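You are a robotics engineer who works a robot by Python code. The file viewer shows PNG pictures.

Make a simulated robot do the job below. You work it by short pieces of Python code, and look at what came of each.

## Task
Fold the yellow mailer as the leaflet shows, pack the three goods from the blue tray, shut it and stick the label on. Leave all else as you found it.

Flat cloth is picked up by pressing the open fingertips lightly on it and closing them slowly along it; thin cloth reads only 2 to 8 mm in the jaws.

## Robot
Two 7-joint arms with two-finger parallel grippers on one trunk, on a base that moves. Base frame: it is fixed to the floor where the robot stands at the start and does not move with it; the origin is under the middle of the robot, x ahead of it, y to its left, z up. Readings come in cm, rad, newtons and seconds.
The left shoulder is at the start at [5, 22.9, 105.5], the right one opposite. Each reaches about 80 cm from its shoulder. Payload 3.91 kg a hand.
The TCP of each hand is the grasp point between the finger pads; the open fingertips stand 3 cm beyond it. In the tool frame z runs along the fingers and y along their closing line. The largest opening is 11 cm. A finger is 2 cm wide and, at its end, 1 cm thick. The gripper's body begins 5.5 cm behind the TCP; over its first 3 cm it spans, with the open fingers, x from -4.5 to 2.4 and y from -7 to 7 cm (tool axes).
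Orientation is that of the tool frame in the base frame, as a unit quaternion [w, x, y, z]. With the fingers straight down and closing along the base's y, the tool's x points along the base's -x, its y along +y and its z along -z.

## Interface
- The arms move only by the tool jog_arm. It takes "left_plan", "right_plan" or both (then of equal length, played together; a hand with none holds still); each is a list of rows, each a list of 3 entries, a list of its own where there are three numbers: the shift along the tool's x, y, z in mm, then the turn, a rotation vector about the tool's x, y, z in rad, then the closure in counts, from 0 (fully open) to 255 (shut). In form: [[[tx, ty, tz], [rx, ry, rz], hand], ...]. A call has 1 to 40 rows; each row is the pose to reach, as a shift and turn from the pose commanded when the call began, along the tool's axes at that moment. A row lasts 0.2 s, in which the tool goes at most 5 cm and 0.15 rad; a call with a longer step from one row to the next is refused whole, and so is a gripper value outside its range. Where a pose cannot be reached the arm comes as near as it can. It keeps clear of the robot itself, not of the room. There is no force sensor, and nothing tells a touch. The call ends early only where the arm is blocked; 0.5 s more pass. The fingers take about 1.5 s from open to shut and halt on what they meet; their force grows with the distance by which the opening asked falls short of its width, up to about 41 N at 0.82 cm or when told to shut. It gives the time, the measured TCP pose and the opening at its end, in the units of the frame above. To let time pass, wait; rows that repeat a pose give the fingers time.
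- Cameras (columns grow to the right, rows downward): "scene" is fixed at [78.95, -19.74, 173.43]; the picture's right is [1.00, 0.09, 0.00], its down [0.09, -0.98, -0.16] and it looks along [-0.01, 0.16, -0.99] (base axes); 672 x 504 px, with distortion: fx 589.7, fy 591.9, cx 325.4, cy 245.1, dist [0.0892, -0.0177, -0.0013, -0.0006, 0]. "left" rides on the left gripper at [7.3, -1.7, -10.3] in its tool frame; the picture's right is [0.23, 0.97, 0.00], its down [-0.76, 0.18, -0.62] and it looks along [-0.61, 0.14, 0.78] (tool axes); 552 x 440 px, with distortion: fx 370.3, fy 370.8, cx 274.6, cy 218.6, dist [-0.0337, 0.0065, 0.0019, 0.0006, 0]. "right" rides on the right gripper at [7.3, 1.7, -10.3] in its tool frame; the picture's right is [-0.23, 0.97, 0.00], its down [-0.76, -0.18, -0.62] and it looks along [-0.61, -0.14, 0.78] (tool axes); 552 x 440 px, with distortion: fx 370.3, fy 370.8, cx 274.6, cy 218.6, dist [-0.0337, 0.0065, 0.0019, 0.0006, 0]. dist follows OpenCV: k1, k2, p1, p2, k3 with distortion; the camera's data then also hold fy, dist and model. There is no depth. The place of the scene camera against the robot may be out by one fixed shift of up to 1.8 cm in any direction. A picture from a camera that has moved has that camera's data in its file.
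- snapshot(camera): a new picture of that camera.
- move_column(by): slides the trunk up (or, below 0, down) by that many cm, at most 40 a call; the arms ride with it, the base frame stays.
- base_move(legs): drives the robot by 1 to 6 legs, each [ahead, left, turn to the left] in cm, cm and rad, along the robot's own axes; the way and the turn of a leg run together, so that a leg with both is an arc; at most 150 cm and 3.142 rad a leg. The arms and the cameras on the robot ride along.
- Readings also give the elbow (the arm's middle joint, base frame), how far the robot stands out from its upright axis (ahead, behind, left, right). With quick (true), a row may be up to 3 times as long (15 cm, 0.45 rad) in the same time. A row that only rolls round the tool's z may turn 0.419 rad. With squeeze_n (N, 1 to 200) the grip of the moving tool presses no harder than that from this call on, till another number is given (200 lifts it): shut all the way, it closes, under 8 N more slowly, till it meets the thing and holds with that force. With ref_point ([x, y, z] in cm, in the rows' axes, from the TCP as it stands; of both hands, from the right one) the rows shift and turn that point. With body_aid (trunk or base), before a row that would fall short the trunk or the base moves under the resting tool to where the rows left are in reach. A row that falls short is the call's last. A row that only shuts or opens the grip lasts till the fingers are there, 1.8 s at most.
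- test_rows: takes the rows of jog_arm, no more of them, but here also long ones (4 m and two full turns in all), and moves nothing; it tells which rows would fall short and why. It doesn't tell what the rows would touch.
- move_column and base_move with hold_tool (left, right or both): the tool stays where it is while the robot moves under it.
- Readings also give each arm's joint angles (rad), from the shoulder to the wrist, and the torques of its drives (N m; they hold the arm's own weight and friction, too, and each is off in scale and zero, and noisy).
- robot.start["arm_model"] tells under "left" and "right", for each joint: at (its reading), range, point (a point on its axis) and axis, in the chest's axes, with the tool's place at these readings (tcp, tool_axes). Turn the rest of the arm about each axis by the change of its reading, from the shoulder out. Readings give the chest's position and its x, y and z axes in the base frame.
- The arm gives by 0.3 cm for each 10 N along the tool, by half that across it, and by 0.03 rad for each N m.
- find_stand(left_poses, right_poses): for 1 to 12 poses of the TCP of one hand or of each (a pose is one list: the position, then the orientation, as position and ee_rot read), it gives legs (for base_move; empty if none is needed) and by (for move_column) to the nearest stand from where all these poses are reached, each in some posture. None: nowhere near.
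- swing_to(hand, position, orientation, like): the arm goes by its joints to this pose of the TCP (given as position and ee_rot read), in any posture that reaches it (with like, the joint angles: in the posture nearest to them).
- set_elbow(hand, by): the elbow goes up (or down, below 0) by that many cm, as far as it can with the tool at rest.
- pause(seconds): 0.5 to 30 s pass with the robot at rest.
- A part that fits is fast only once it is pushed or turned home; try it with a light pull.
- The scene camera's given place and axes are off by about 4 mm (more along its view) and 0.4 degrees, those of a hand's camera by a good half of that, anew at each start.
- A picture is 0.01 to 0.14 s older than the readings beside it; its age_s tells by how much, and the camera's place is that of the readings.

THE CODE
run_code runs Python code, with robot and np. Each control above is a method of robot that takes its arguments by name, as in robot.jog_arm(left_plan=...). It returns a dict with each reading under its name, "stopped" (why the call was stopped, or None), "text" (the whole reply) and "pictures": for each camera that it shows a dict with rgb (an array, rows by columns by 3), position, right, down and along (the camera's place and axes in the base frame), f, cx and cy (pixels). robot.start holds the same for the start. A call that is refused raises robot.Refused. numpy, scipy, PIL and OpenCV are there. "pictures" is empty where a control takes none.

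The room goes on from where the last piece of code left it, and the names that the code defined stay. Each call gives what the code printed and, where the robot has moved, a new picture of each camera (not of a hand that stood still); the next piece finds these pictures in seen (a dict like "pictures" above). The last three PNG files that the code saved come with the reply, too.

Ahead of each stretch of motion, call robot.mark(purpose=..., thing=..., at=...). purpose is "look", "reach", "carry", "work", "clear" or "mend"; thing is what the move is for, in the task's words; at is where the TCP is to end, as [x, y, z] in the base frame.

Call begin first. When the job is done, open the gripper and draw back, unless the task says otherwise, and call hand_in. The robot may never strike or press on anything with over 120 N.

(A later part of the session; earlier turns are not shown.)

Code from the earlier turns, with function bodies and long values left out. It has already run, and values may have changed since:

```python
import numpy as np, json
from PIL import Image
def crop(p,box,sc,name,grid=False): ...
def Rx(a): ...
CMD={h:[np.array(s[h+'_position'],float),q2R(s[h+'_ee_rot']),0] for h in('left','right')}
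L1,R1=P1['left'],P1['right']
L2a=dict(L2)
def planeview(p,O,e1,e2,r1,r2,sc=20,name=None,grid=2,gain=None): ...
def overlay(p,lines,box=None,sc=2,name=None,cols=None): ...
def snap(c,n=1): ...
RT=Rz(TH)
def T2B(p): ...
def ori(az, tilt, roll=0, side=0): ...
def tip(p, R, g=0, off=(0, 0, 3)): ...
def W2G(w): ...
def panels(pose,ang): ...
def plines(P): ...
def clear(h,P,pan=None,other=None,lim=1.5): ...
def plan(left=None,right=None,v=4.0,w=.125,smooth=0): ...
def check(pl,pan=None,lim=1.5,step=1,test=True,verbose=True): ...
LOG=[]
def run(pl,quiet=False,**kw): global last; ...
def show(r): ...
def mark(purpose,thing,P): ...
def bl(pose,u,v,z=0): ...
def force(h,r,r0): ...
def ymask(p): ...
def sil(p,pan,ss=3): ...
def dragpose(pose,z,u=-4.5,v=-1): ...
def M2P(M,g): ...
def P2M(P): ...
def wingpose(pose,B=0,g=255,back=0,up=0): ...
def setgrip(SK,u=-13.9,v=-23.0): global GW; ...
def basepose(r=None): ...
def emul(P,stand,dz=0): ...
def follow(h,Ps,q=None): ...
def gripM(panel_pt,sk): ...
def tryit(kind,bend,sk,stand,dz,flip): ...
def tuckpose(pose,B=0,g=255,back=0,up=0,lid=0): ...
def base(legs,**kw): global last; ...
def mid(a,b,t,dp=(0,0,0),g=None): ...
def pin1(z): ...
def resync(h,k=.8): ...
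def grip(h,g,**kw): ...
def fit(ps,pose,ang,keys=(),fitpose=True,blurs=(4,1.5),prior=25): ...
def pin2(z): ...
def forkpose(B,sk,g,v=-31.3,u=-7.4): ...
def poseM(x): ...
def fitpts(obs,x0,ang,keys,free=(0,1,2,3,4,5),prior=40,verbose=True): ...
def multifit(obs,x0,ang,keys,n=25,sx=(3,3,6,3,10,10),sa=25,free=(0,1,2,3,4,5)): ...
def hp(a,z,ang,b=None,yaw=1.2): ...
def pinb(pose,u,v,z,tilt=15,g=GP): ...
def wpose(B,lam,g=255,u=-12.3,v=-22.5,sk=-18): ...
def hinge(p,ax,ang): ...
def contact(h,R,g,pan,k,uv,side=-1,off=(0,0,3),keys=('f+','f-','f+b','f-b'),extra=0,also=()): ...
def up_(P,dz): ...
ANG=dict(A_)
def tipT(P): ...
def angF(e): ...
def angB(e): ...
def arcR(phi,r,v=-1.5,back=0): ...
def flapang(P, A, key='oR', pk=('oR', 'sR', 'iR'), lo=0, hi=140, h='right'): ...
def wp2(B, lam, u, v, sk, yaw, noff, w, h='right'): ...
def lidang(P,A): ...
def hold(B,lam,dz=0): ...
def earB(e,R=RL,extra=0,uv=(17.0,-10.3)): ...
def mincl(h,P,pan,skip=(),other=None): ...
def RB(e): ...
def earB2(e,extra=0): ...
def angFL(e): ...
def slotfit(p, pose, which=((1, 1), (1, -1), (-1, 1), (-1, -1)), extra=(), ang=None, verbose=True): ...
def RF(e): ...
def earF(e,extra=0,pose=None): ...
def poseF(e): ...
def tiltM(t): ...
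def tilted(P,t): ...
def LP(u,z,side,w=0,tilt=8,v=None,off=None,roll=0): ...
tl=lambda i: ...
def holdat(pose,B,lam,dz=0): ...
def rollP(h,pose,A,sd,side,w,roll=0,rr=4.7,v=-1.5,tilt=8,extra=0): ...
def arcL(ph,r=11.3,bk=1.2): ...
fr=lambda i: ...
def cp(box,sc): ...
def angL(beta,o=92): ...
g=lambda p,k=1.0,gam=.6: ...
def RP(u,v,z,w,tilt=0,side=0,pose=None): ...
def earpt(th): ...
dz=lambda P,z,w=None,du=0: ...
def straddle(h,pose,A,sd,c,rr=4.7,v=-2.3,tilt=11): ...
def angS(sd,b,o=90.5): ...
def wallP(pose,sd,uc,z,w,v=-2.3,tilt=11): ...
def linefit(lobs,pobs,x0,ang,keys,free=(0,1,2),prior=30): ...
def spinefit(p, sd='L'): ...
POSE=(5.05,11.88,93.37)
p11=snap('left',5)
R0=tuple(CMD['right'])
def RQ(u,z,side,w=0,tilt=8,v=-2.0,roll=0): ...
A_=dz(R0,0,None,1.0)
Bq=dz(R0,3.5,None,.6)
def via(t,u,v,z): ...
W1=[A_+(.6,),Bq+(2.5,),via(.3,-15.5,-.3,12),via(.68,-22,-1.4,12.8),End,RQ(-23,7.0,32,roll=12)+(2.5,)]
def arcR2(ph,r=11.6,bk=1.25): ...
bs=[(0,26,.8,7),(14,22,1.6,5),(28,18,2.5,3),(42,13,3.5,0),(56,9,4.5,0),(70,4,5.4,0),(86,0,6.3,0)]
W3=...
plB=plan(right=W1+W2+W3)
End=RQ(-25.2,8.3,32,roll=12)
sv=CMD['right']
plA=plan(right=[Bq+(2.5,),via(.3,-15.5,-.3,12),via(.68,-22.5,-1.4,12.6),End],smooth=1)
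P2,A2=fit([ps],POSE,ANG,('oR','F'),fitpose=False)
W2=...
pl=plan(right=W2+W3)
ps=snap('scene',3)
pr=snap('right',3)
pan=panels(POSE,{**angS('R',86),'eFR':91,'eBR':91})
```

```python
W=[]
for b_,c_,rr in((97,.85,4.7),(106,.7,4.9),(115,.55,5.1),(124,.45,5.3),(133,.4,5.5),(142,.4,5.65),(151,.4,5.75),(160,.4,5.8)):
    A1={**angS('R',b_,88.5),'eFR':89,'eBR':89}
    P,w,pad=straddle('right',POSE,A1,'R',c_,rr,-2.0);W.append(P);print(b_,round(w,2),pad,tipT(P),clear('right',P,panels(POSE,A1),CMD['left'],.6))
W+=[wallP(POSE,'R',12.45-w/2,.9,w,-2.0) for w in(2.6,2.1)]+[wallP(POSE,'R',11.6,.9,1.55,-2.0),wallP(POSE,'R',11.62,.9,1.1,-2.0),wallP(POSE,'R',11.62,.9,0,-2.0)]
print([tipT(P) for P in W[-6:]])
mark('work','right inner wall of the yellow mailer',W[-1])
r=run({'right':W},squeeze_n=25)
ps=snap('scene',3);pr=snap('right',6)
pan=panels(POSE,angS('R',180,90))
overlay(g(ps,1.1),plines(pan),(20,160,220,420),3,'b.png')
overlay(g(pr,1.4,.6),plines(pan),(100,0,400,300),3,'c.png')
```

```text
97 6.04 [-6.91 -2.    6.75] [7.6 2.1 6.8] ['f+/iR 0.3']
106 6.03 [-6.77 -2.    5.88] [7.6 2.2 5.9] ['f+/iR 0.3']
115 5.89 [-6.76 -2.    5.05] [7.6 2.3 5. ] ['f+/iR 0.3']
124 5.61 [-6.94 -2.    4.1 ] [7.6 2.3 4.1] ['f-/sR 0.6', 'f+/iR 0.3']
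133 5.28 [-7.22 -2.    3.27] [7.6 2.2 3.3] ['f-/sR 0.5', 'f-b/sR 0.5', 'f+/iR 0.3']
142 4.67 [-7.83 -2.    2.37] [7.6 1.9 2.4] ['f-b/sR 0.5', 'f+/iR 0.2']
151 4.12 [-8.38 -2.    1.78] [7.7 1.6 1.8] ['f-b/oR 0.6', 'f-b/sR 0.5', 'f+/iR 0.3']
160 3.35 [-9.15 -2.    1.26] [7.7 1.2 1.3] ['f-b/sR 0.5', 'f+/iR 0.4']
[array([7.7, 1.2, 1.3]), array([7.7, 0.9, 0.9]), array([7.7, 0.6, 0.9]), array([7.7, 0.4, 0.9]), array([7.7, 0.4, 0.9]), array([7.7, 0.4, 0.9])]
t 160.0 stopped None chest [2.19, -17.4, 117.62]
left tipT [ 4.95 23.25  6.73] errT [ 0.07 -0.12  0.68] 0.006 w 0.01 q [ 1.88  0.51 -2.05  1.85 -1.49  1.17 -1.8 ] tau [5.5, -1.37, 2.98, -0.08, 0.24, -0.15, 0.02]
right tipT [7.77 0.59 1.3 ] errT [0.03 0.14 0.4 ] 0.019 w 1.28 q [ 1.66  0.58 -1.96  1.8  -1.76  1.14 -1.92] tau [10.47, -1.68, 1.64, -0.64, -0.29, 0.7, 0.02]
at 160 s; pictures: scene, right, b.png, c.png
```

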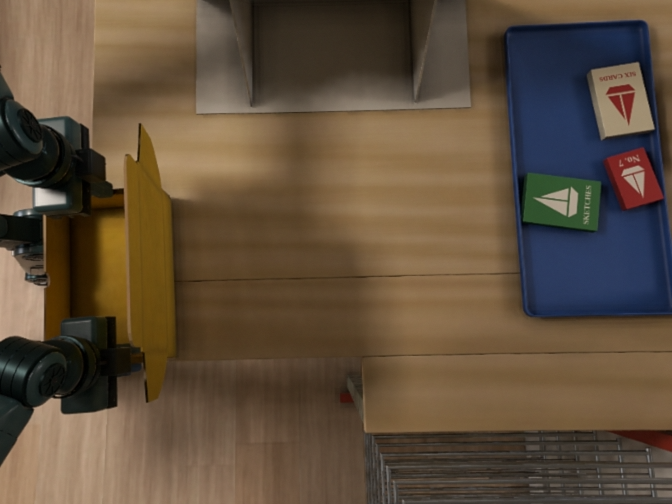

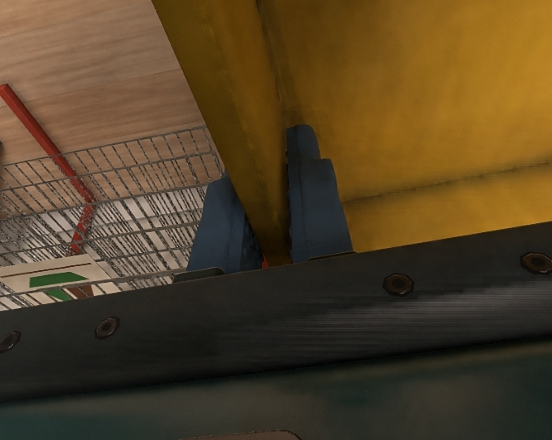

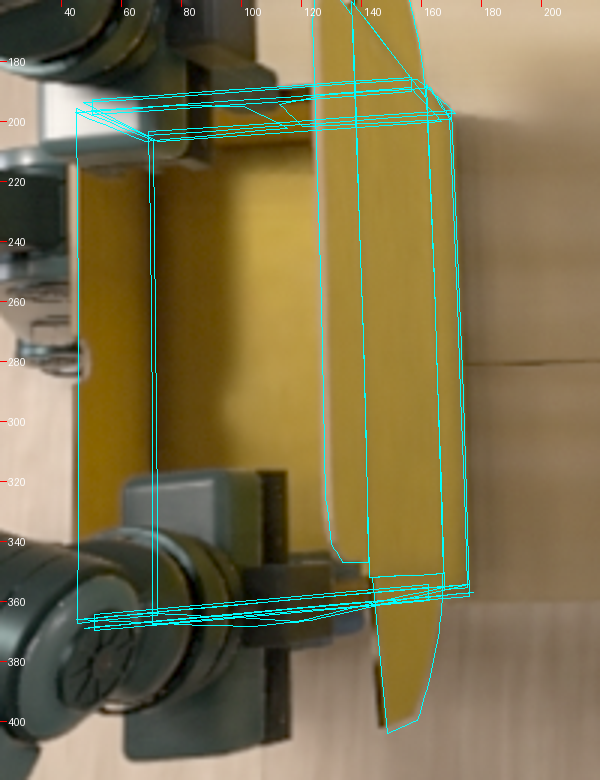

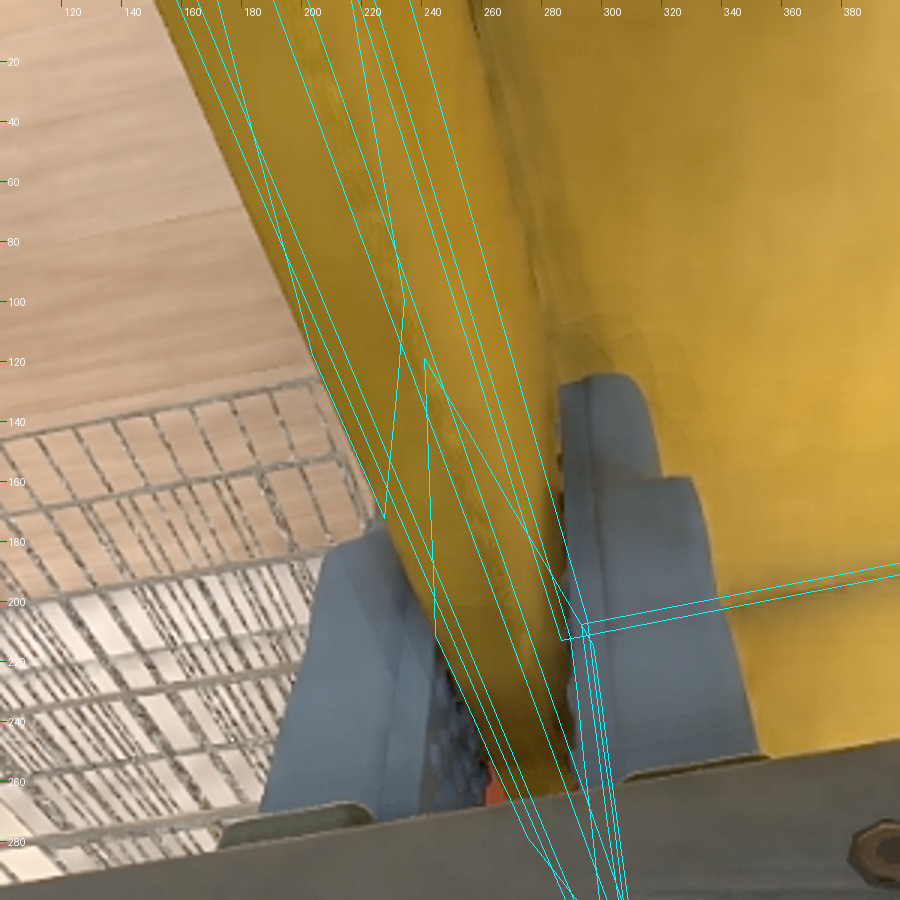

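```python
R0=tuple(CMD['right'])
r=run({'right':[dz(R0,.25),dz(R0,.5),dz(R0,.62),dz(R0,.62)]},squeeze_n=30)
pr=snap('right',6)
overlay(g(pr,1.4,.6),plines(pan),(100,0,400,300),3,'c.png')
```

```text
t 161.2 stopped None chest [2.27, -17.33, 117.62]
left tipT [ 4.95 23.28  6.73] errT [ 0.08 -0.09  0.68] 0.005 w 0.01 q [ 1.88  0.51 -2.05  1.86 -1.49  1.17 -1.8 ] tau [6.13, -1.24, 2.82, -0.92, 0.01, -0.25, 0.01]
right tipT [7.91 0.44 1.48] errT [ 0.17  0.05 -0.04] 0.007 w 0.86 q [ 1.66  0.58 -1.96  1.8  -1.76  1.16 -1.91] tau [15.55, -1.42, 6.05, 0.15, 0.03, 0.13, 0.17]
at 161 s; pictures: scene, c.png
```

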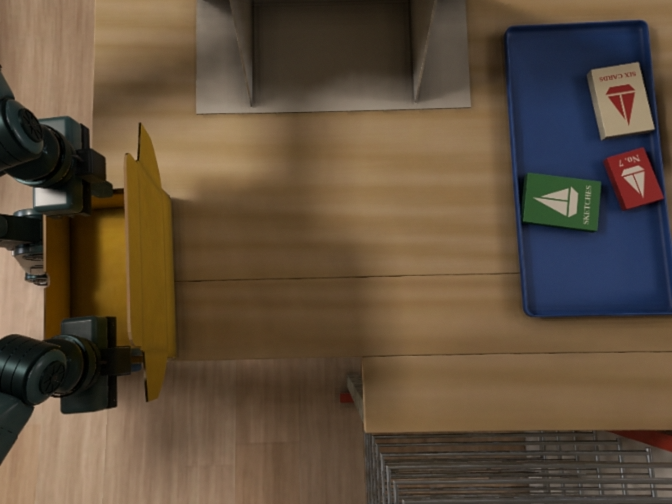

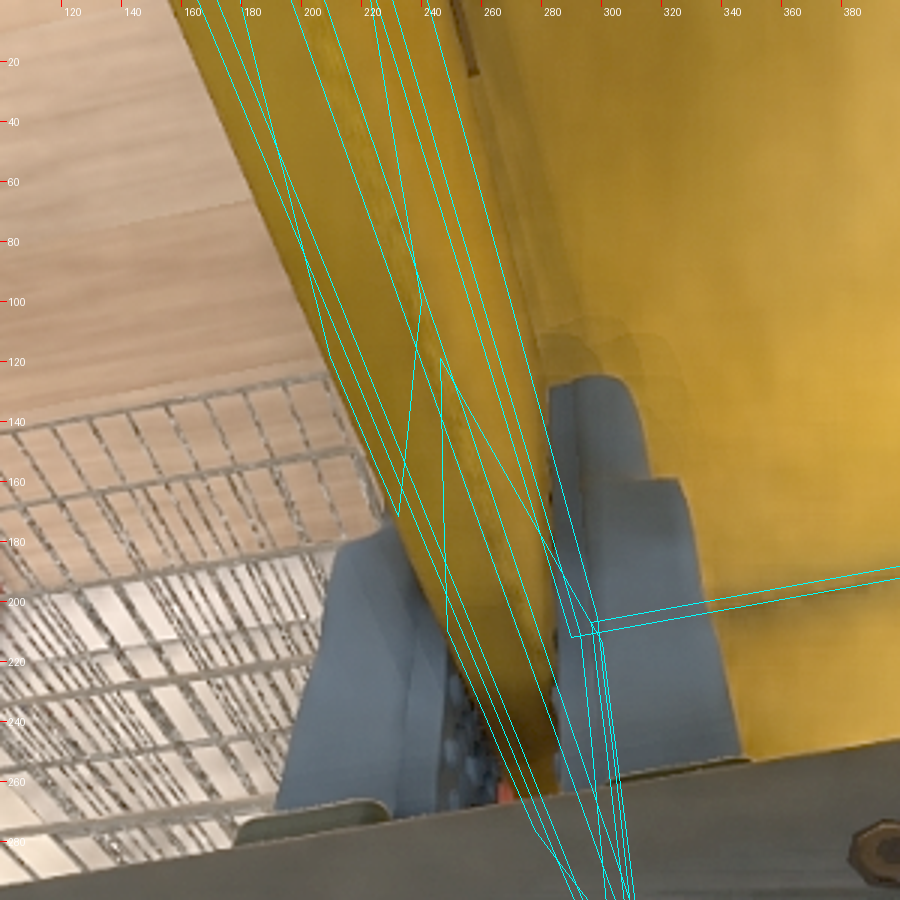

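```python
p12=snap('left',6);ps=snap('scene',4)
a_=g(p11,1.6,.6)['rgb'][0:260,180:380];b_=g(p12,1.6,.6)['rgb'][0:260,180:380]
Image.fromarray(np.hstack([a_,b_])).resize((1200,780),Image.BICUBIC).save('a.png')
crop(g(ps,1.3,.6),(20,160,200,400),4,'b.png',True)
for L in LOG[-6:]:print(L['time_s'],L['left_position'],L['left_ee_rot'],L['left_joint angles'],L['chest position'])
```

```text
146.7 [46.86, -1.5, 90.16] [0.095, -0.083, 0.992, 0.01] [1.789, 0.478, -2.124, 1.834, -1.702, 1.058, -1.698] [2.31, -17.3, 117.62]
148.7 [45.51, -1.86, 95.86] [0.053, -0.083, 0.995, 0.003] [1.883, 0.513, -2.049, 1.855, -1.494, 1.166, -1.799] [2.12, -17.4, 117.61]
153.2 [45.52, -1.87, 95.84] [0.052, -0.083, 0.995, 0.003] [1.885, 0.511, -2.047, 1.854, -1.491, 1.168, -1.801] [2.07, -17.31, 117.71]
156.8 [45.52, -1.88, 95.83] [0.053, -0.083, 0.995, 0.003] [1.887, 0.513, -2.046, 1.854, -1.489, 1.171, -1.803] [2.13, -17.34, 117.44]
160.0 [45.61, -1.99, 96.01] [0.054, -0.083, 0.995, 0.002] [1.885, 0.511, -2.046, 1.854, -1.492, 1.168, -1.801] [2.19, -17.4, 117.62]
161.2 [45.62, -1.96, 96.01] [0.052, -0.084, 0.995, 0.002] [1.885, 0.513, -2.046, 1.855, -1.489, 1.169, -1.801] [2.27, -17.33, 117.62]
at 161 s; pictures: a.png, b.png
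```

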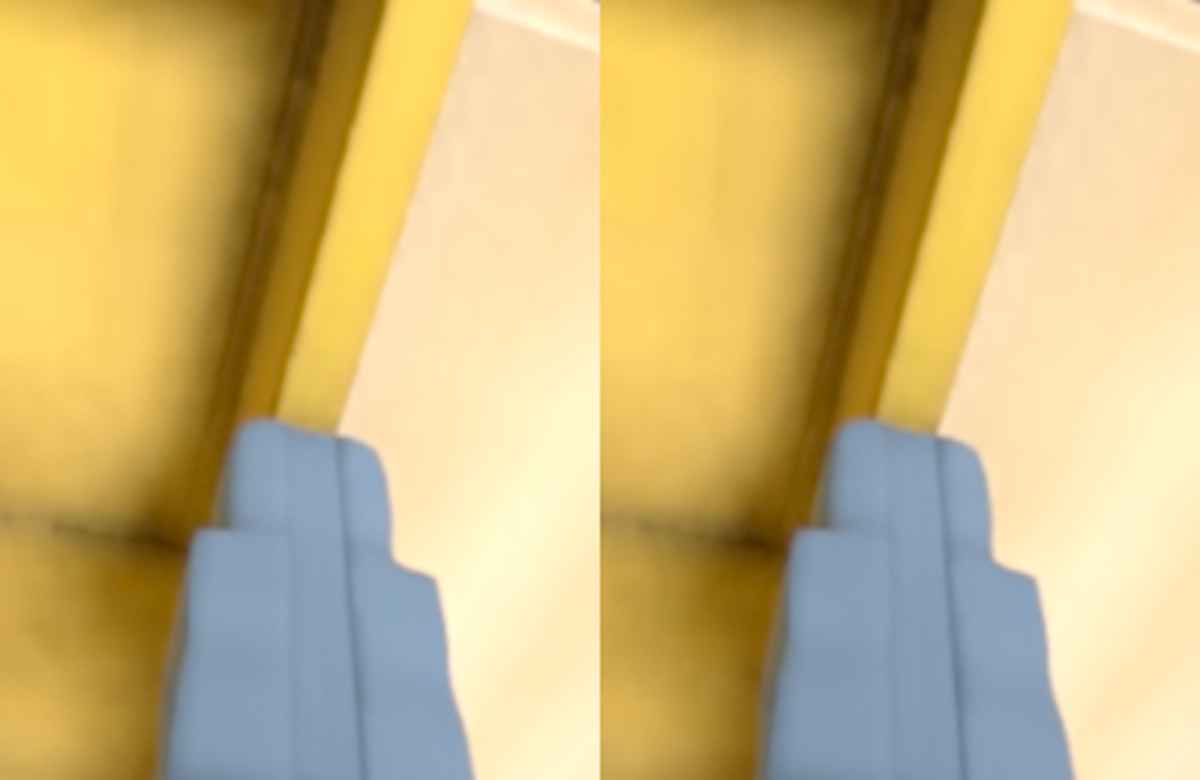

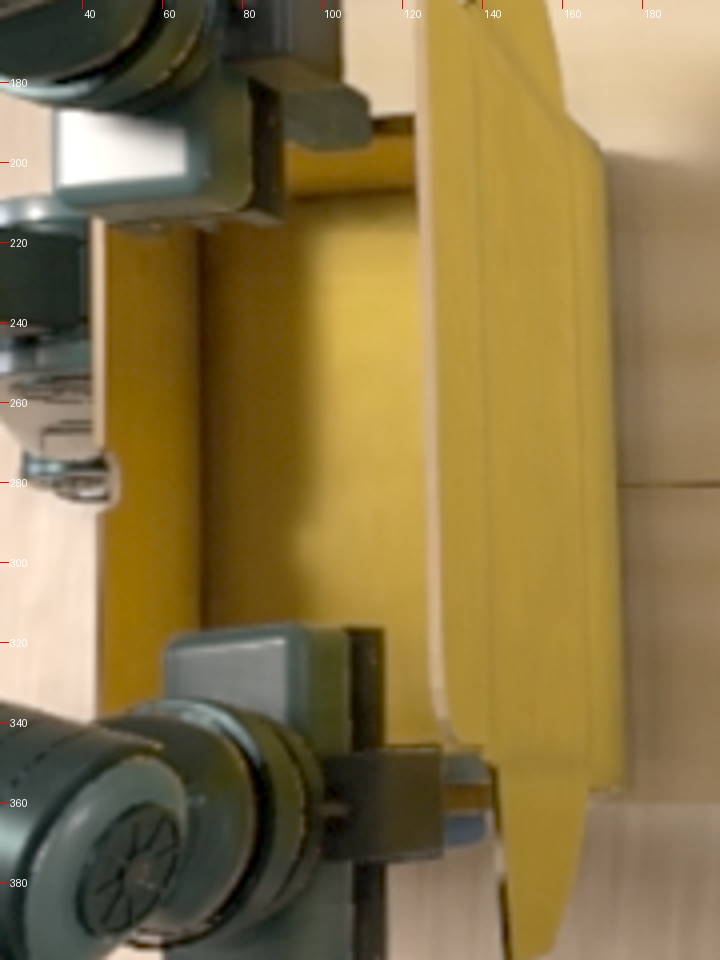

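```python
R0=tuple(CMD['right'])
r=run({'right':[dz(R0,-.3),dz(R0,-.55),dz(R0,-.55,1.25),dz(R0,-.45,1.8),dz(R0,.1,2.6)]},squeeze_n=25)
pr=snap('right',6)
overlay(g(pr,1.4,.6),plines(pan),(100,0,400,300),3,'c.png')
```

```text
t 162.4 stopped None chest [2.25, -17.36, 117.63]
left tipT [ 4.96 23.24  6.73] errT [ 0.09 -0.14  0.68] 0.005 w 0.01 q [ 1.88  0.51 -2.05  1.85 -1.49  1.17 -1.8 ] tau [5.3, -1.19, 2.42, -0.62, 0.08, -0.12, -0.02]
right tipT [7.8  0.41 1.56] errT [ 0.06  0.   -0.06] 0.004 w 2.53 q [ 1.67  0.58 -1.96  1.81 -1.76  1.16 -1.91] tau [14.67, -1.51, 5.59, 0.44, -0.05, 0.04, 0.08]
at 162 s; pictures: scene, right, c.png
```

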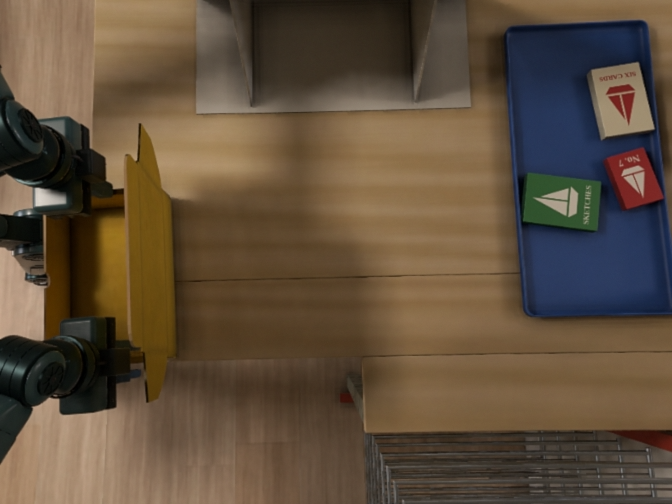

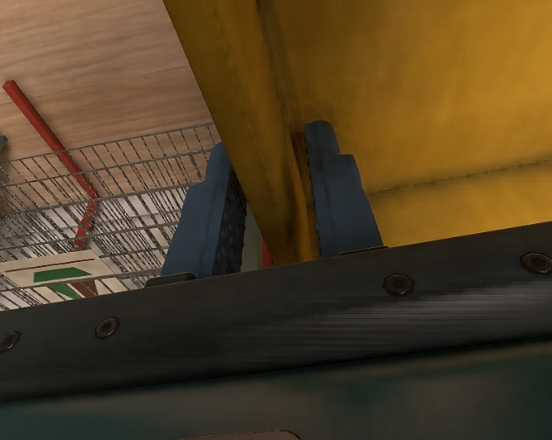

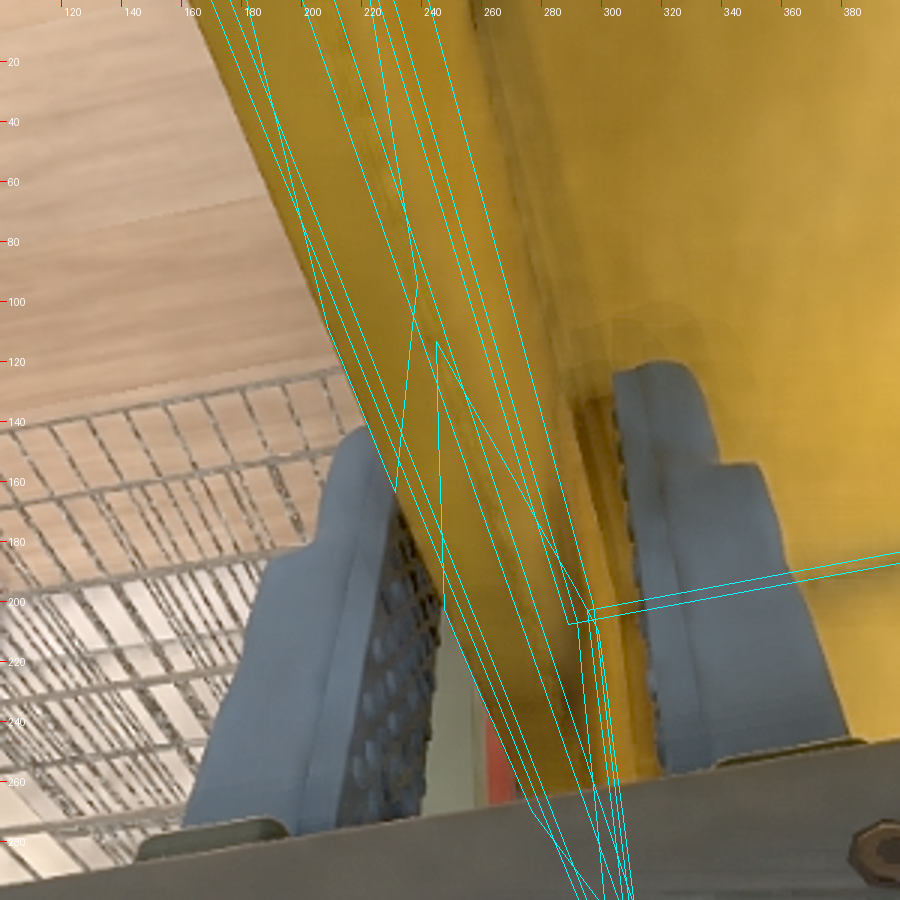

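```python
ps=snap('scene',6)
planeview(ps,T2B((0,0,0)),RT.apply([1,0,0]),RT.apply([0,1,0]),(30,100),(-15,52),14,'a.png',5)
Image.fromarray(L2a['rgb']).resize((1104,880),Image.BICUBIC).save('b.png')
Image.fromarray(L1['rgb']).resize((1104,880),Image.BICUBIC).save('c.png')
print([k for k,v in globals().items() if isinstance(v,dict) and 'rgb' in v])
```

```text
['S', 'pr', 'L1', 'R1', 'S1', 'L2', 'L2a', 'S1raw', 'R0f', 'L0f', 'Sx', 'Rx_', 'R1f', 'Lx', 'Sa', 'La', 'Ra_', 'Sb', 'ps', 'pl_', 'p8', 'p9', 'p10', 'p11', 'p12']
at 162 s; pictures: a.png, b.png, c.png
```

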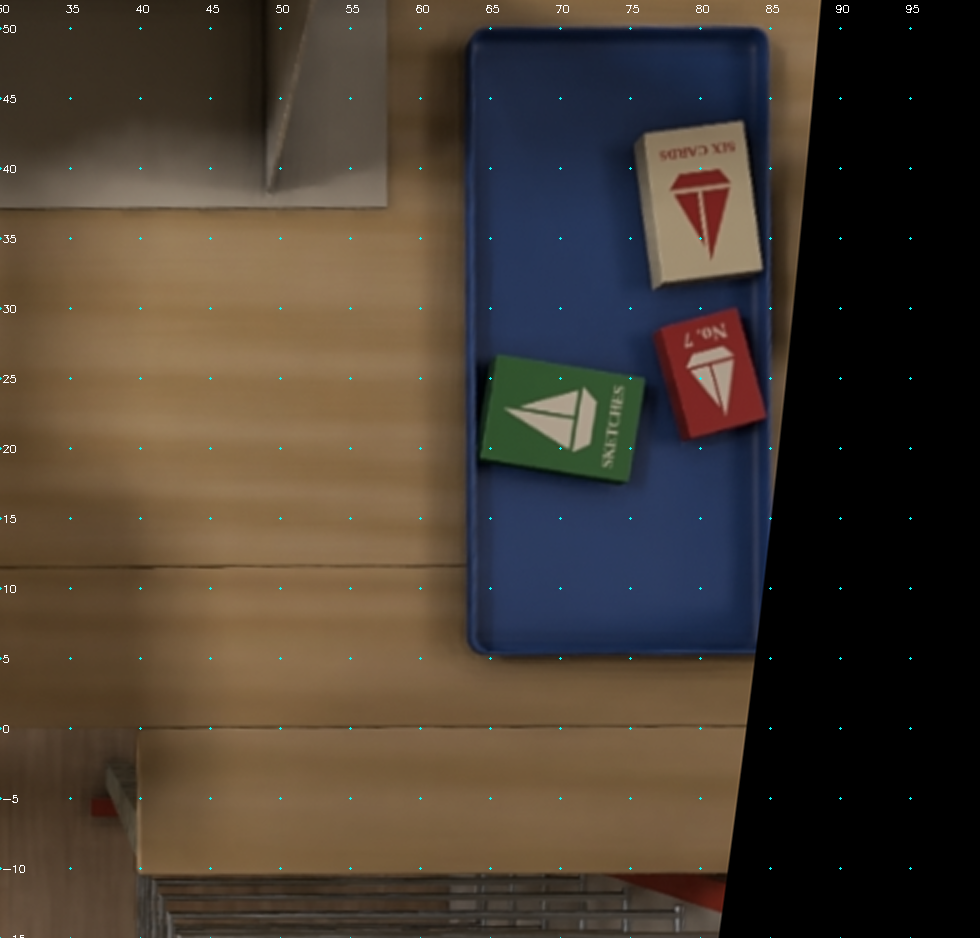

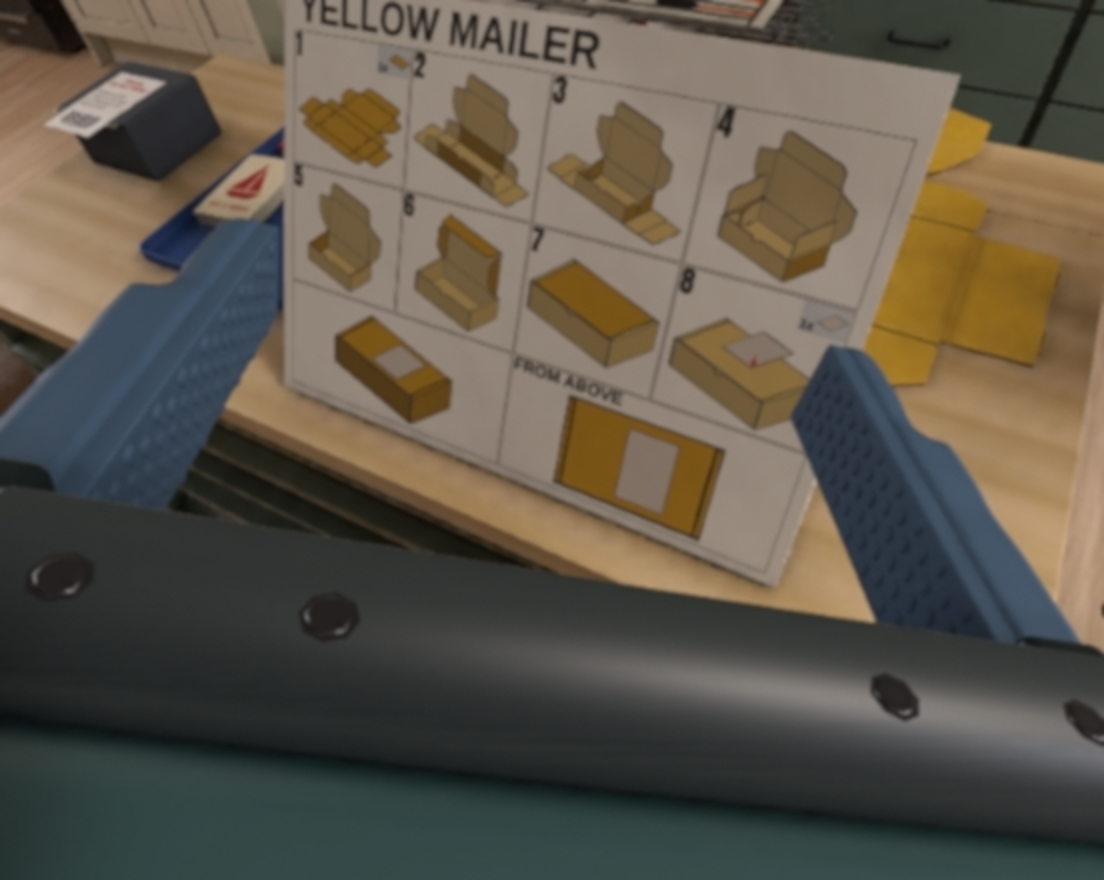

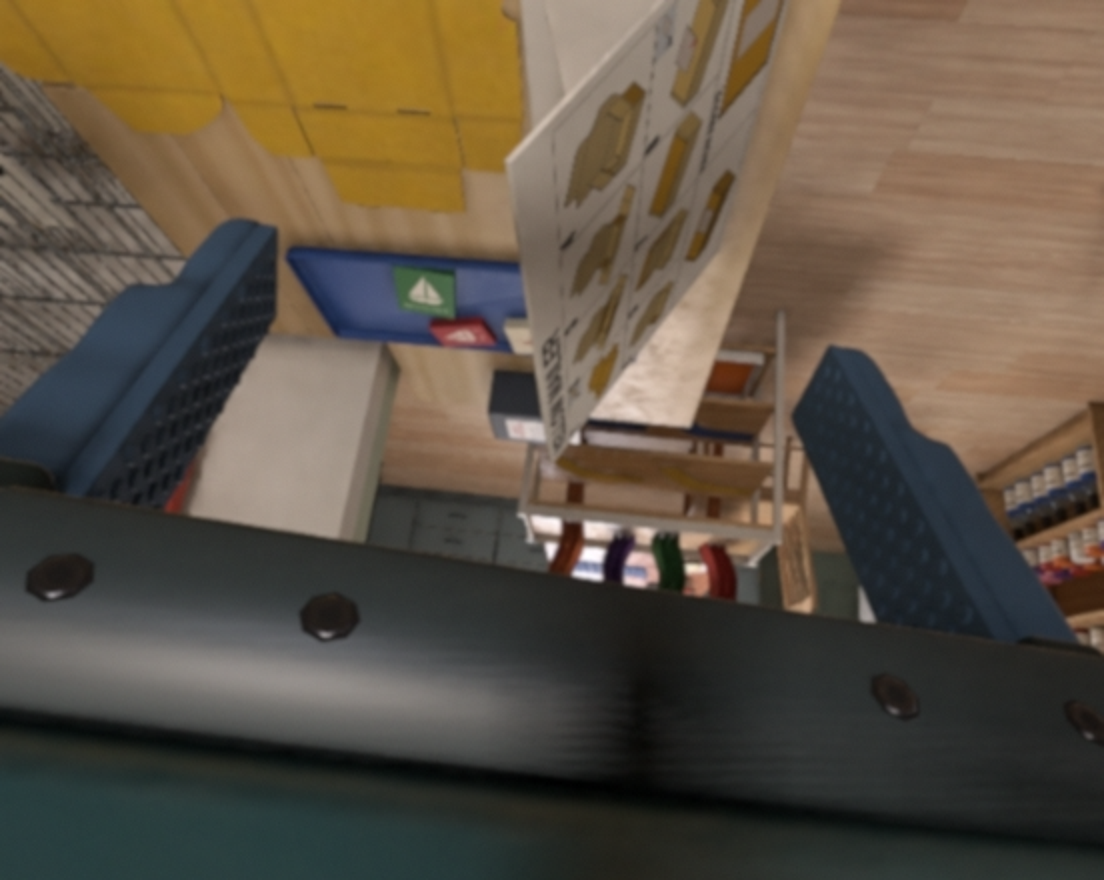

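```python
ANG.update({'oR':90,'sR':90,'iR':90,'eFR':90,'eBR':90})
W=[wallP(POSE,'R',11.62,4,2.6,-1.7),wallP(POSE,'R',11.6,6.7,2.6,-1.3,9),wallP(POSE,'R',11.6,7.9,2.0,-1.0,7),wallP(POSE,'R',11.55,8.0,.9,-.8,6),wallP(POSE,'R',11.5,7.8,0,-.7,6),wallP(POSE,'R',11.5,7.1,0,-.7,6),wallP(POSE,'R',11.5,6.55,0,-.7,6),wallP(POSE,'R',11.5,6.2,0,-.7,6),wallP(POSE,'R',11.5,6.08,0,-.7,6)]
mark('work','top of the right side wall of the yellow mailer',W[-1])
r=run({'right':W})
pr=snap('right',5);ps=snap('scene',3)
pan=panels(POSE,ANG)
overlay(g(pr,1.3,.6),plines(pan),(120,0,440,300),3,'b.png')
overlay(g(ps,1.1),plines(pan),(20,100,220,420),3,'a.png')
print(sorted(set(tuple(np.round(L['robot x, y, heading'],0)) for L in LOG)));print(robot.start['text'][:1800] if 'text' in robot.start else robot.start.keys())
```

```text
t 164.4 stopped None chest [2.08, -17.35, 117.79]
left tipT [ 4.96 23.24  6.73] errT [ 0.07 -0.13  0.68] 0.009 w 0.01 q [ 1.88  0.51 -2.05  1.85 -1.5   1.16 -1.8 ] tau [5.87, -1.23, 2.25, 0.19, 0.42, -0.02, 0.0]
right tipT [6.43 0.5  6.81] errT [-0.01  0.05  0.73] 0.005 w 0.0 q [ 1.75  0.6  -1.89  1.81 -1.58  1.28 -1.99] tau [8.22, -3.35, 1.3, -0.52, -0.05, -0.59, 0.05]
[(np.float64(-4.0), np.float64(-18.0), np.float64(0.0)), (np.float64(-0.0), np.float64(0.0), np.float64(0.0)), (np.float64(2.0), np.float64(-18.0), np.float64(0.0)), (np.float64(2.0), np.float64(-17.0), np.float64(0.0))]
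time_s: 0.0
left_position: [38.67, 15.53, 103.43]
left_ee_rot: [0.0, 0.0, 1.0, 0.0]
left_width: 11.02
left_joint angles: [1.806, 0.719, -1.29, 1.916, -1.241, 1.911, -1.862]
left_joint torques: [8.04, -0.56, 7.4, -2.15, 0.04, 0.04, -0.02]
left_elbow: [28.66, 41.93, 111.61]
right_position: [38.48, -15.97, 101.15]
right_ee_rot: [0.0, 0.001, 1.0, 0.0]
right_width: 11.03
right_joint angles: [1.595, 0.703, -1.1, 1.965, -1.351, 2.011, -1.826]
right_joint torques: [12.84, -1.37, 5.07, -0.3, 0.06, -0.05, 0.06]
right_elbow: [29.74, -41.65, 106.9]
trunk travel left (down, up): [-27.5, 22.8]
robot x, y, heading: [-0.26, 0.3, 0.002]
stands out: [43.2, 29.5, 48.4, 48.5]
chest position: [0.05, 0.05, 105.6]
chest axes: [[1.0, 0.0, 0.0], [0.0, 1.0, 0.0], [0.0, 0.0, 1.0]]
at 164 s; pictures: scene, right, b.png, a.png
```

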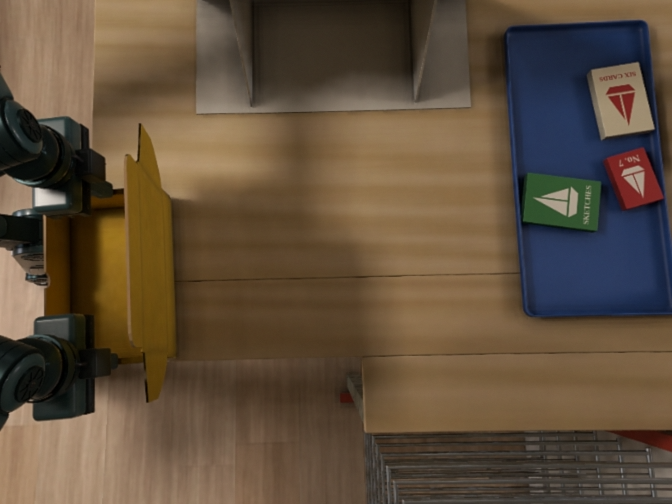

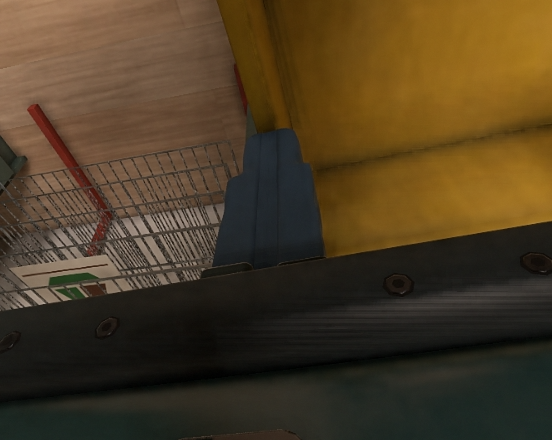

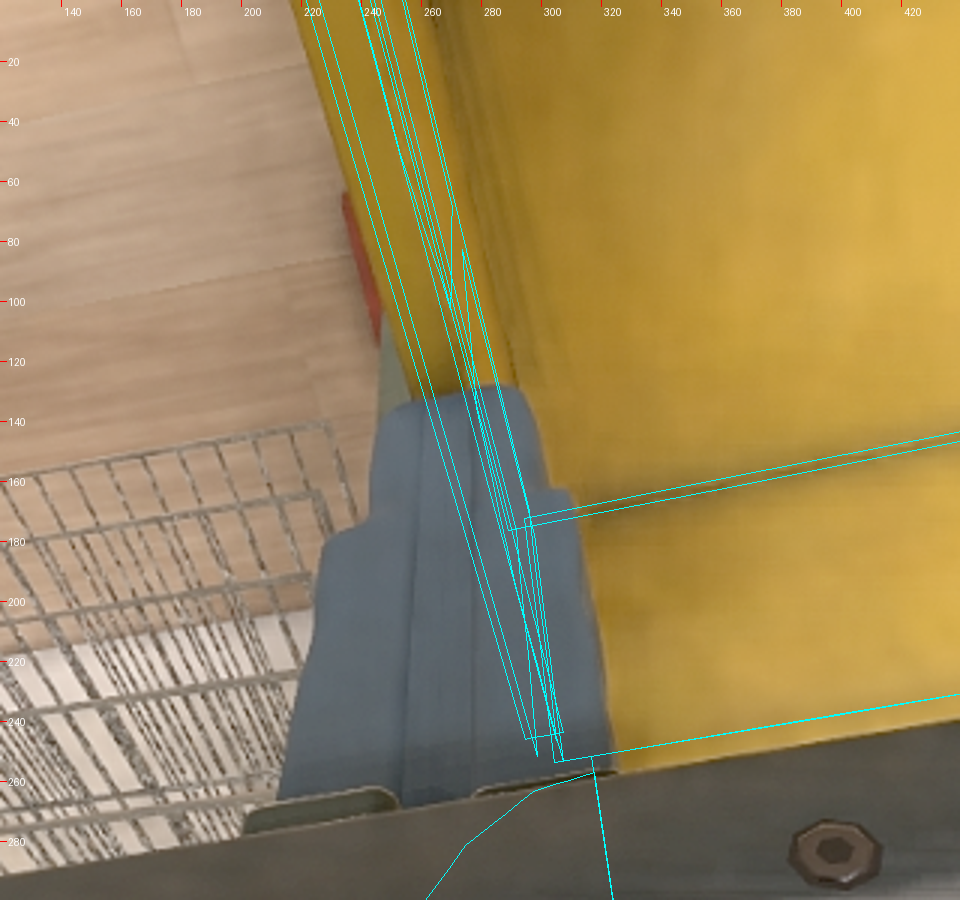

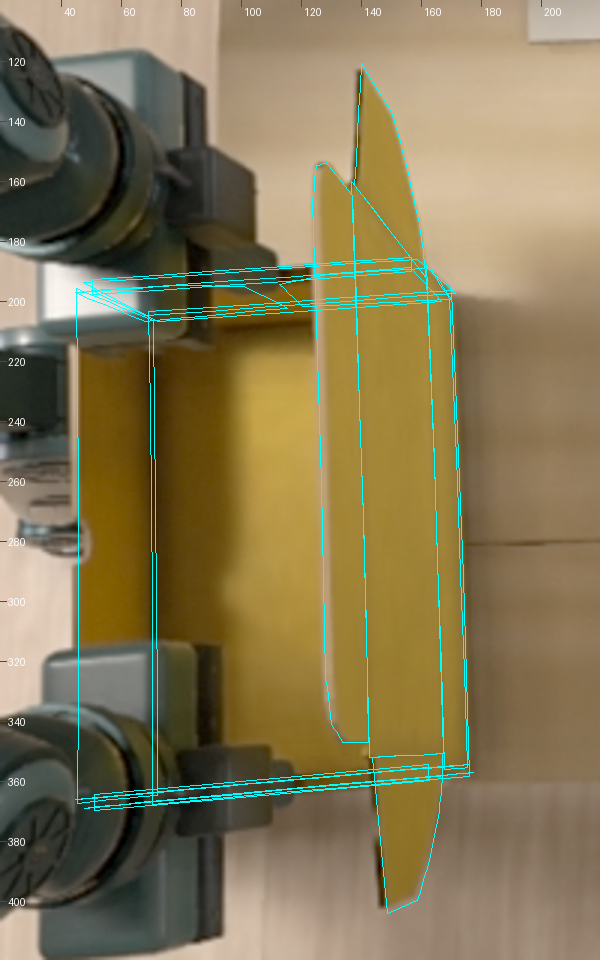

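```python
ANG.update({'B':84.3,'lid':.5})
def tuckP(t,delta,w,lam,off=0,u=-6.8,back=0,pose=None):
    # near pad's tip on the flap's inner face 1.4 cm from the crease; hand turned by delta ahead of the flap
    M=panels(pose or POSE,{**ANG,'lid':lam,'tuck':t})['tuck'][0];p=np.array([u,-29.9,off])
    G=gripM(p+[0,0,-w/2],-90);Y=np.eye(4);Rr=Rx(-delta).as_matrix();Y[:3,:3]=Rr;Y[:3,3]=p-Rr@p
    P=M2P(M@Y@G,W2G(w));return (P[0]-P[1].apply([0,0,back]),P[1],P[2])
T0=tuckP(0,52,5.6,.5,.6);Tp=tuckP(0,52,5.6,.5,.6,back=4.5)
R0=tuple(CMD['right'])
U1=tip(bl(POSE,-11.3,-.3,10),mid(R0,Tp,.12)[1],240);U2=tip(bl(POSE,-9.5,-1,19),mid(R0,Tp,.6)[1],170)
pl=plan(right=[U1+(3,),U2,Tp,T0+(2.2,)],smooth=1)
pan=panels(POSE,ANG)
for i,P in enumerate(pl['right']):print(i,tipT(P),int(P[2]),clear('right',P,pan,CMD['left'],1.5))
check(pl,None,verbose=False)
TS=[(8,46,3.9,0),(24,36,3.1,-1),(44,25,2.3,-2),(66,15,1.55,-3),(86,8,1.0,-4),(102,6,.85,-5),(114,6,.85,-6)]
TW=[tuckP(t,d_,w,l_) for t,d_,w,l_ in TS]
for (t,d_,w,l_),P in zip(TS,TW):print(t,tipT(P),RT.inv().apply(P[1].apply([0,0,1])).round(2),clear('right',P,panels(POSE,{**ANG,'lid':l_,'tuck':t}),CMD['left'],1.5))
for x in follow('right',[U1,U2,Tp,T0]+TW):print(x)
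```

```text
0 [6.2 0.6 8.3] 246 []
1 [ 6.1  0.8 10.3] 236 []
2 [ 6.1  1.  11.8] 226 []
3 [ 6.2  1.4 13.1] 215 []
4 [ 6.3  1.6 14.5] 205 []
5 [ 6.4  1.9 15.8] 194 []
6 [ 6.5  2.2 17.2] 184 []
7 [ 6.7  2.4 18.6] 173 []
8 [ 7.4  2.9 20. ] 164 []
9 [ 8.5  3.4 21.5] 156 []
10 [ 9.6  4.  23. ] 148 []
11 [10.7  4.5 24.6] 140 []
12 [11.9  5.1 26. ] 132 []
13 [13.1  5.4 26.6] 125 []
14 [14.5  5.6 25.8] 125 []
15 [16.1  5.7 24.4] 125 ['f-/lid 1.3', 'f-/tuck 0.7']
right rows 16 min joint margin 0.39 end q [ 1.92  0.52 -1.72  1.88 -2.08  1.31 -0.16]
every row is in reach
8 [16.   5.7 23.7] [ 0.75  0.04 -0.67] ['f-/lid 1.0', 'f+/tuck 0.7', 'f-/tuck 0.1', 'f+b/tuck 0.6']
24 [15.5  5.7 23.4] [ 0.8   0.05 -0.6 ] ['f-/lid 1.1', 'f+/tuck 0.8', 'f-/tuck 0.1', 'f+b/tuck 0.5']
44 [15.   5.7 22.8] [ 0.88  0.05 -0.48] ['f-/lid 1.2', 'f+/tuck 0.9', 'f-/tuck 0.1', 'f+b/tuck 0.4', 'f-b/tuck 1.3']
66 [14.7  5.6 22.1] [ 0.95  0.06 -0.3 ] ['f-/lid 1.2', 'f+/tuck 0.8', 'f-/tuck 0.1', 'f+b/tuck 0.4', 'f-b/tuck 0.9']
86 [14.6  5.6 21.4] [ 0.99  0.06 -0.1 ] ['f-/lid 1.2', 'f+/tuck 0.7', 'f-/tuck 0.1', 'f+b/tuck 0.4', 'f-b/tuck 0.5']
102 [14.7  5.6 20.9] [0.99 0.06 0.13] ['f-/lid 0.9', 'f+/tuck 0.6', 'f-/tuck 0.1', 'f+b/tuck 0.5', 'f-b/tuck 0.4']
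114 [15.   5.7 20.6] [0.95 0.06 0.31] ['f-/lid 0.5', 'f+/tuck 0.6', 'f-/tuck 0.1', 'f+b/tuck 0.5', 'f-b/tuck 0.4']
(array([ 1.8 ,  0.66, -1.85,  1.91, -1.58,  1.26, -1.78]), np.float64(0.07), np.float64(0.001))
(array([ 1.93,  0.76, -1.75,  2.14, -1.82,  1.22, -0.83]), np.float64(0.11), np.float64(0.0))
(array([ 1.99,  0.55, -1.67,  1.97, -2.  ,  1.39, -0.14]), np.float64(0.1), np.float64(0.0))
(array([ 1.92,  0.52, -1.72,  1.88, -2.08,  1.31, -0.16]), np.float64(0.05), np.float64(0.0))
(array([ 1.91,  0.52, -1.74,  1.91, -2.13,  1.3 , -0.12]), np.float64(0.05), np.float64(0.002))
(array([ 1.9 ,  0.54, -1.77,  1.98, -2.26,  1.31, -0.03]), np.float64(0.13), np.float64(0.0))
(array([ 1.86,  0.55, -1.82,  2.08, -2.49,  1.35,  0.11]), np.float64(0.11), np.float64(0.0))
(array([ 1.8 ,  0.54, -1.91,  2.15, -2.81,  1.43,  0.26]), np.float64(0.16), np.float64(0.0))
(array([ 2.22,  0.08, -2.54,  2.15, -2.83,  1.44,  1.02]), np.float64(0.31), np.float64(0.008))
(array([ 2.11, -0.05, -2.54,  2.07, -2.83,  1.71,  1.08]), np.float64(0.09), np.float64(0.108))
(array([ 2.02, -0.13, -2.54,  1.98, -2.83,  1.9 ,  1.1 ]), np.float64(0.1), np.float64(0.197))
at 164 s; pictures: scene
```

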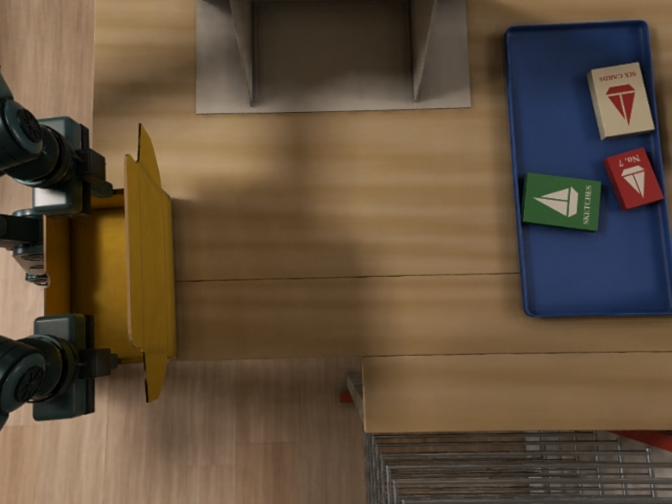

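```python
def tuckP(t,delta,w,lam,off=0,u=-6.8,back=0,sk=-90,vv=-29.9,pose=None):
    M=panels(pose or POSE,{**ANG,'lid':lam,'tuck':t})['tuck'][0];p=np.array([u,vv,off]);pv=np.array([u,vv+np.cos(np.radians(sk)),off])
    G=gripM(p+[0,0,-w/2],sk);Y=np.eye(4);Rr=Rx(-delta).as_matrix();Y[:3,:3]=Rr;Y[:3,3]=pv-Rr@pv
    P=M2P(M@Y@G,W2G(w));return (P[0]-P[1].apply([0,0,back]),P[1],P[2])
for sk,u,vv in((-60,-5,-30.4),(-45,-5,-30.6),(-30,-6,-30.9),(-15,-7.3,-31.2)):
    T0=tuckP(0,45,5.2,.5,.6,u,0,sk,vv);Tp=tuckP(0,45,5.2,.5,.6,u,4.5,sk,vv)
    U2=tip(bl(POSE,-12,-1,19),mid(R0,Tp,.6)[1],170)
    TW=[tuckP(t,d_,w,l_,0,u,0,sk,vv) for t,d_,w,l_ in TS]
    f=follow('right',[U1,U2,Tp,T0]+TW);print(sk,'turn',round((R0[1].inv()*T0[1]).magnitude(),2))
    for x in f[3::2]+f[-1:]:print('  ',x[0],x[1],x[2])
    print('  ',[mincl('right',P,panels(POSE,{**ANG,'lid':l_,'tuck':t}),('tuck',)) for (t,d_,w,l_),P in zip(TS,TW)])
```

```text
-60 turn 1.57
   [ 1.84  0.74 -1.68  1.82 -1.65  0.8  -0.63] 0.05 0.0
   [ 1.79  0.81 -1.72  2.   -2.13  0.68 -0.36] 0.2 0.0
   [ 1.39  0.87 -1.48  2.15 -2.83  0.72 -0.19] 0.22 0.001
   [ 0.29  0.37 -0.46  2.08 -2.83  0.46 -1.43] 0.16 0.0
   [ 0.25  0.37 -0.48  1.98 -2.83  0.16 -1.57] 0.15 0.0
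   [(1.0, 'f-/lid'), (1.1, 'f-/lid'), (1.2, 'f-/lid'), (1.2, 'f-/lid'), (1.2, 'f-/lid'), (0.9, 'f-/lid'), (0.6, 'f-/lid')]
-45 turn 1.58
   [ 1.74  0.82 -1.64  1.75 -1.26  0.62 -1.09] 0.06 0.0
   [ 1.74  0.89 -1.73  1.9  -1.6   0.38 -0.95] 0.17 0.001
   [ 1.38  0.96 -1.49  2.03 -2.5   0.28 -0.53] 0.27 0.0
   [ 0.68  0.81 -0.9   1.97 -2.83  0.1  -0.95] 0.15 0.001
   [ 0.57  0.73 -0.82  1.89 -2.83 -0.08 -1.2 ] 0.13 0.0
   [(1.0, 'f-/lid'), (1.1, 'f-/lid'), (1.2, 'f-/lid'), (1.2, 'f-/lid'), (1.2, 'f-/lid'), (0.9, 'f-/lid'), (0.5, 'f-/lid')]
-30 turn 1.62
   [ 1.56  0.85 -1.51  1.62 -0.76  0.67 -1.67] 0.05 0.0
   [ 1.46  0.92 -1.46  1.74 -0.82  0.51 -1.86] 0.08 0.0
   [ 1.2   0.96 -1.28  1.84 -0.82  0.34 -2.27] 0.14 0.0
   [ 0.71  0.81 -0.82  1.8  -0.76  0.4  -2.97] 0.12 0.0
   [ 0.41  0.41 -0.28  1.73 -1.25  0.78 -2.97] 0.3 0.001
   [(1.1, 'f-/lid'), (1.2, 'f-/lid'), (1.3, 'f-/lid'), (1.4, 'f-/lid'), (1.3, 'f-/lid'), (0.7, 'body/wR'), (-0.3, 'body/wR')]
-15 turn 1.69
   [ 1.42  0.82 -1.4   1.42 -0.4   0.89 -2.06] 0.05 0.002
   [ 1.32  0.86 -1.33  1.51 -0.42  0.81 -2.31] 0.09 0.0
   [ 1.15  0.89 -1.2   1.59 -0.43  0.74 -2.69] 0.12 0.0
   [ 0.72  0.68 -0.63  1.56 -0.81  0.9  -2.97] 0.17 0.0
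   [ 0.54  0.16  0.02  1.51 -1.43  1.4  -2.97] 0.41 0.002
   [(1.2, 'f-/lid'), (1.4, 'f-/lid'), (1.2, 'body/wR'), (0.8, 'body/wR'), (0.1, 'body/wR'), (-0.2, 'body/wR'), (-0.5, 'body/wR')]
at 164 s; pictures: none, as the robot has not moved
```

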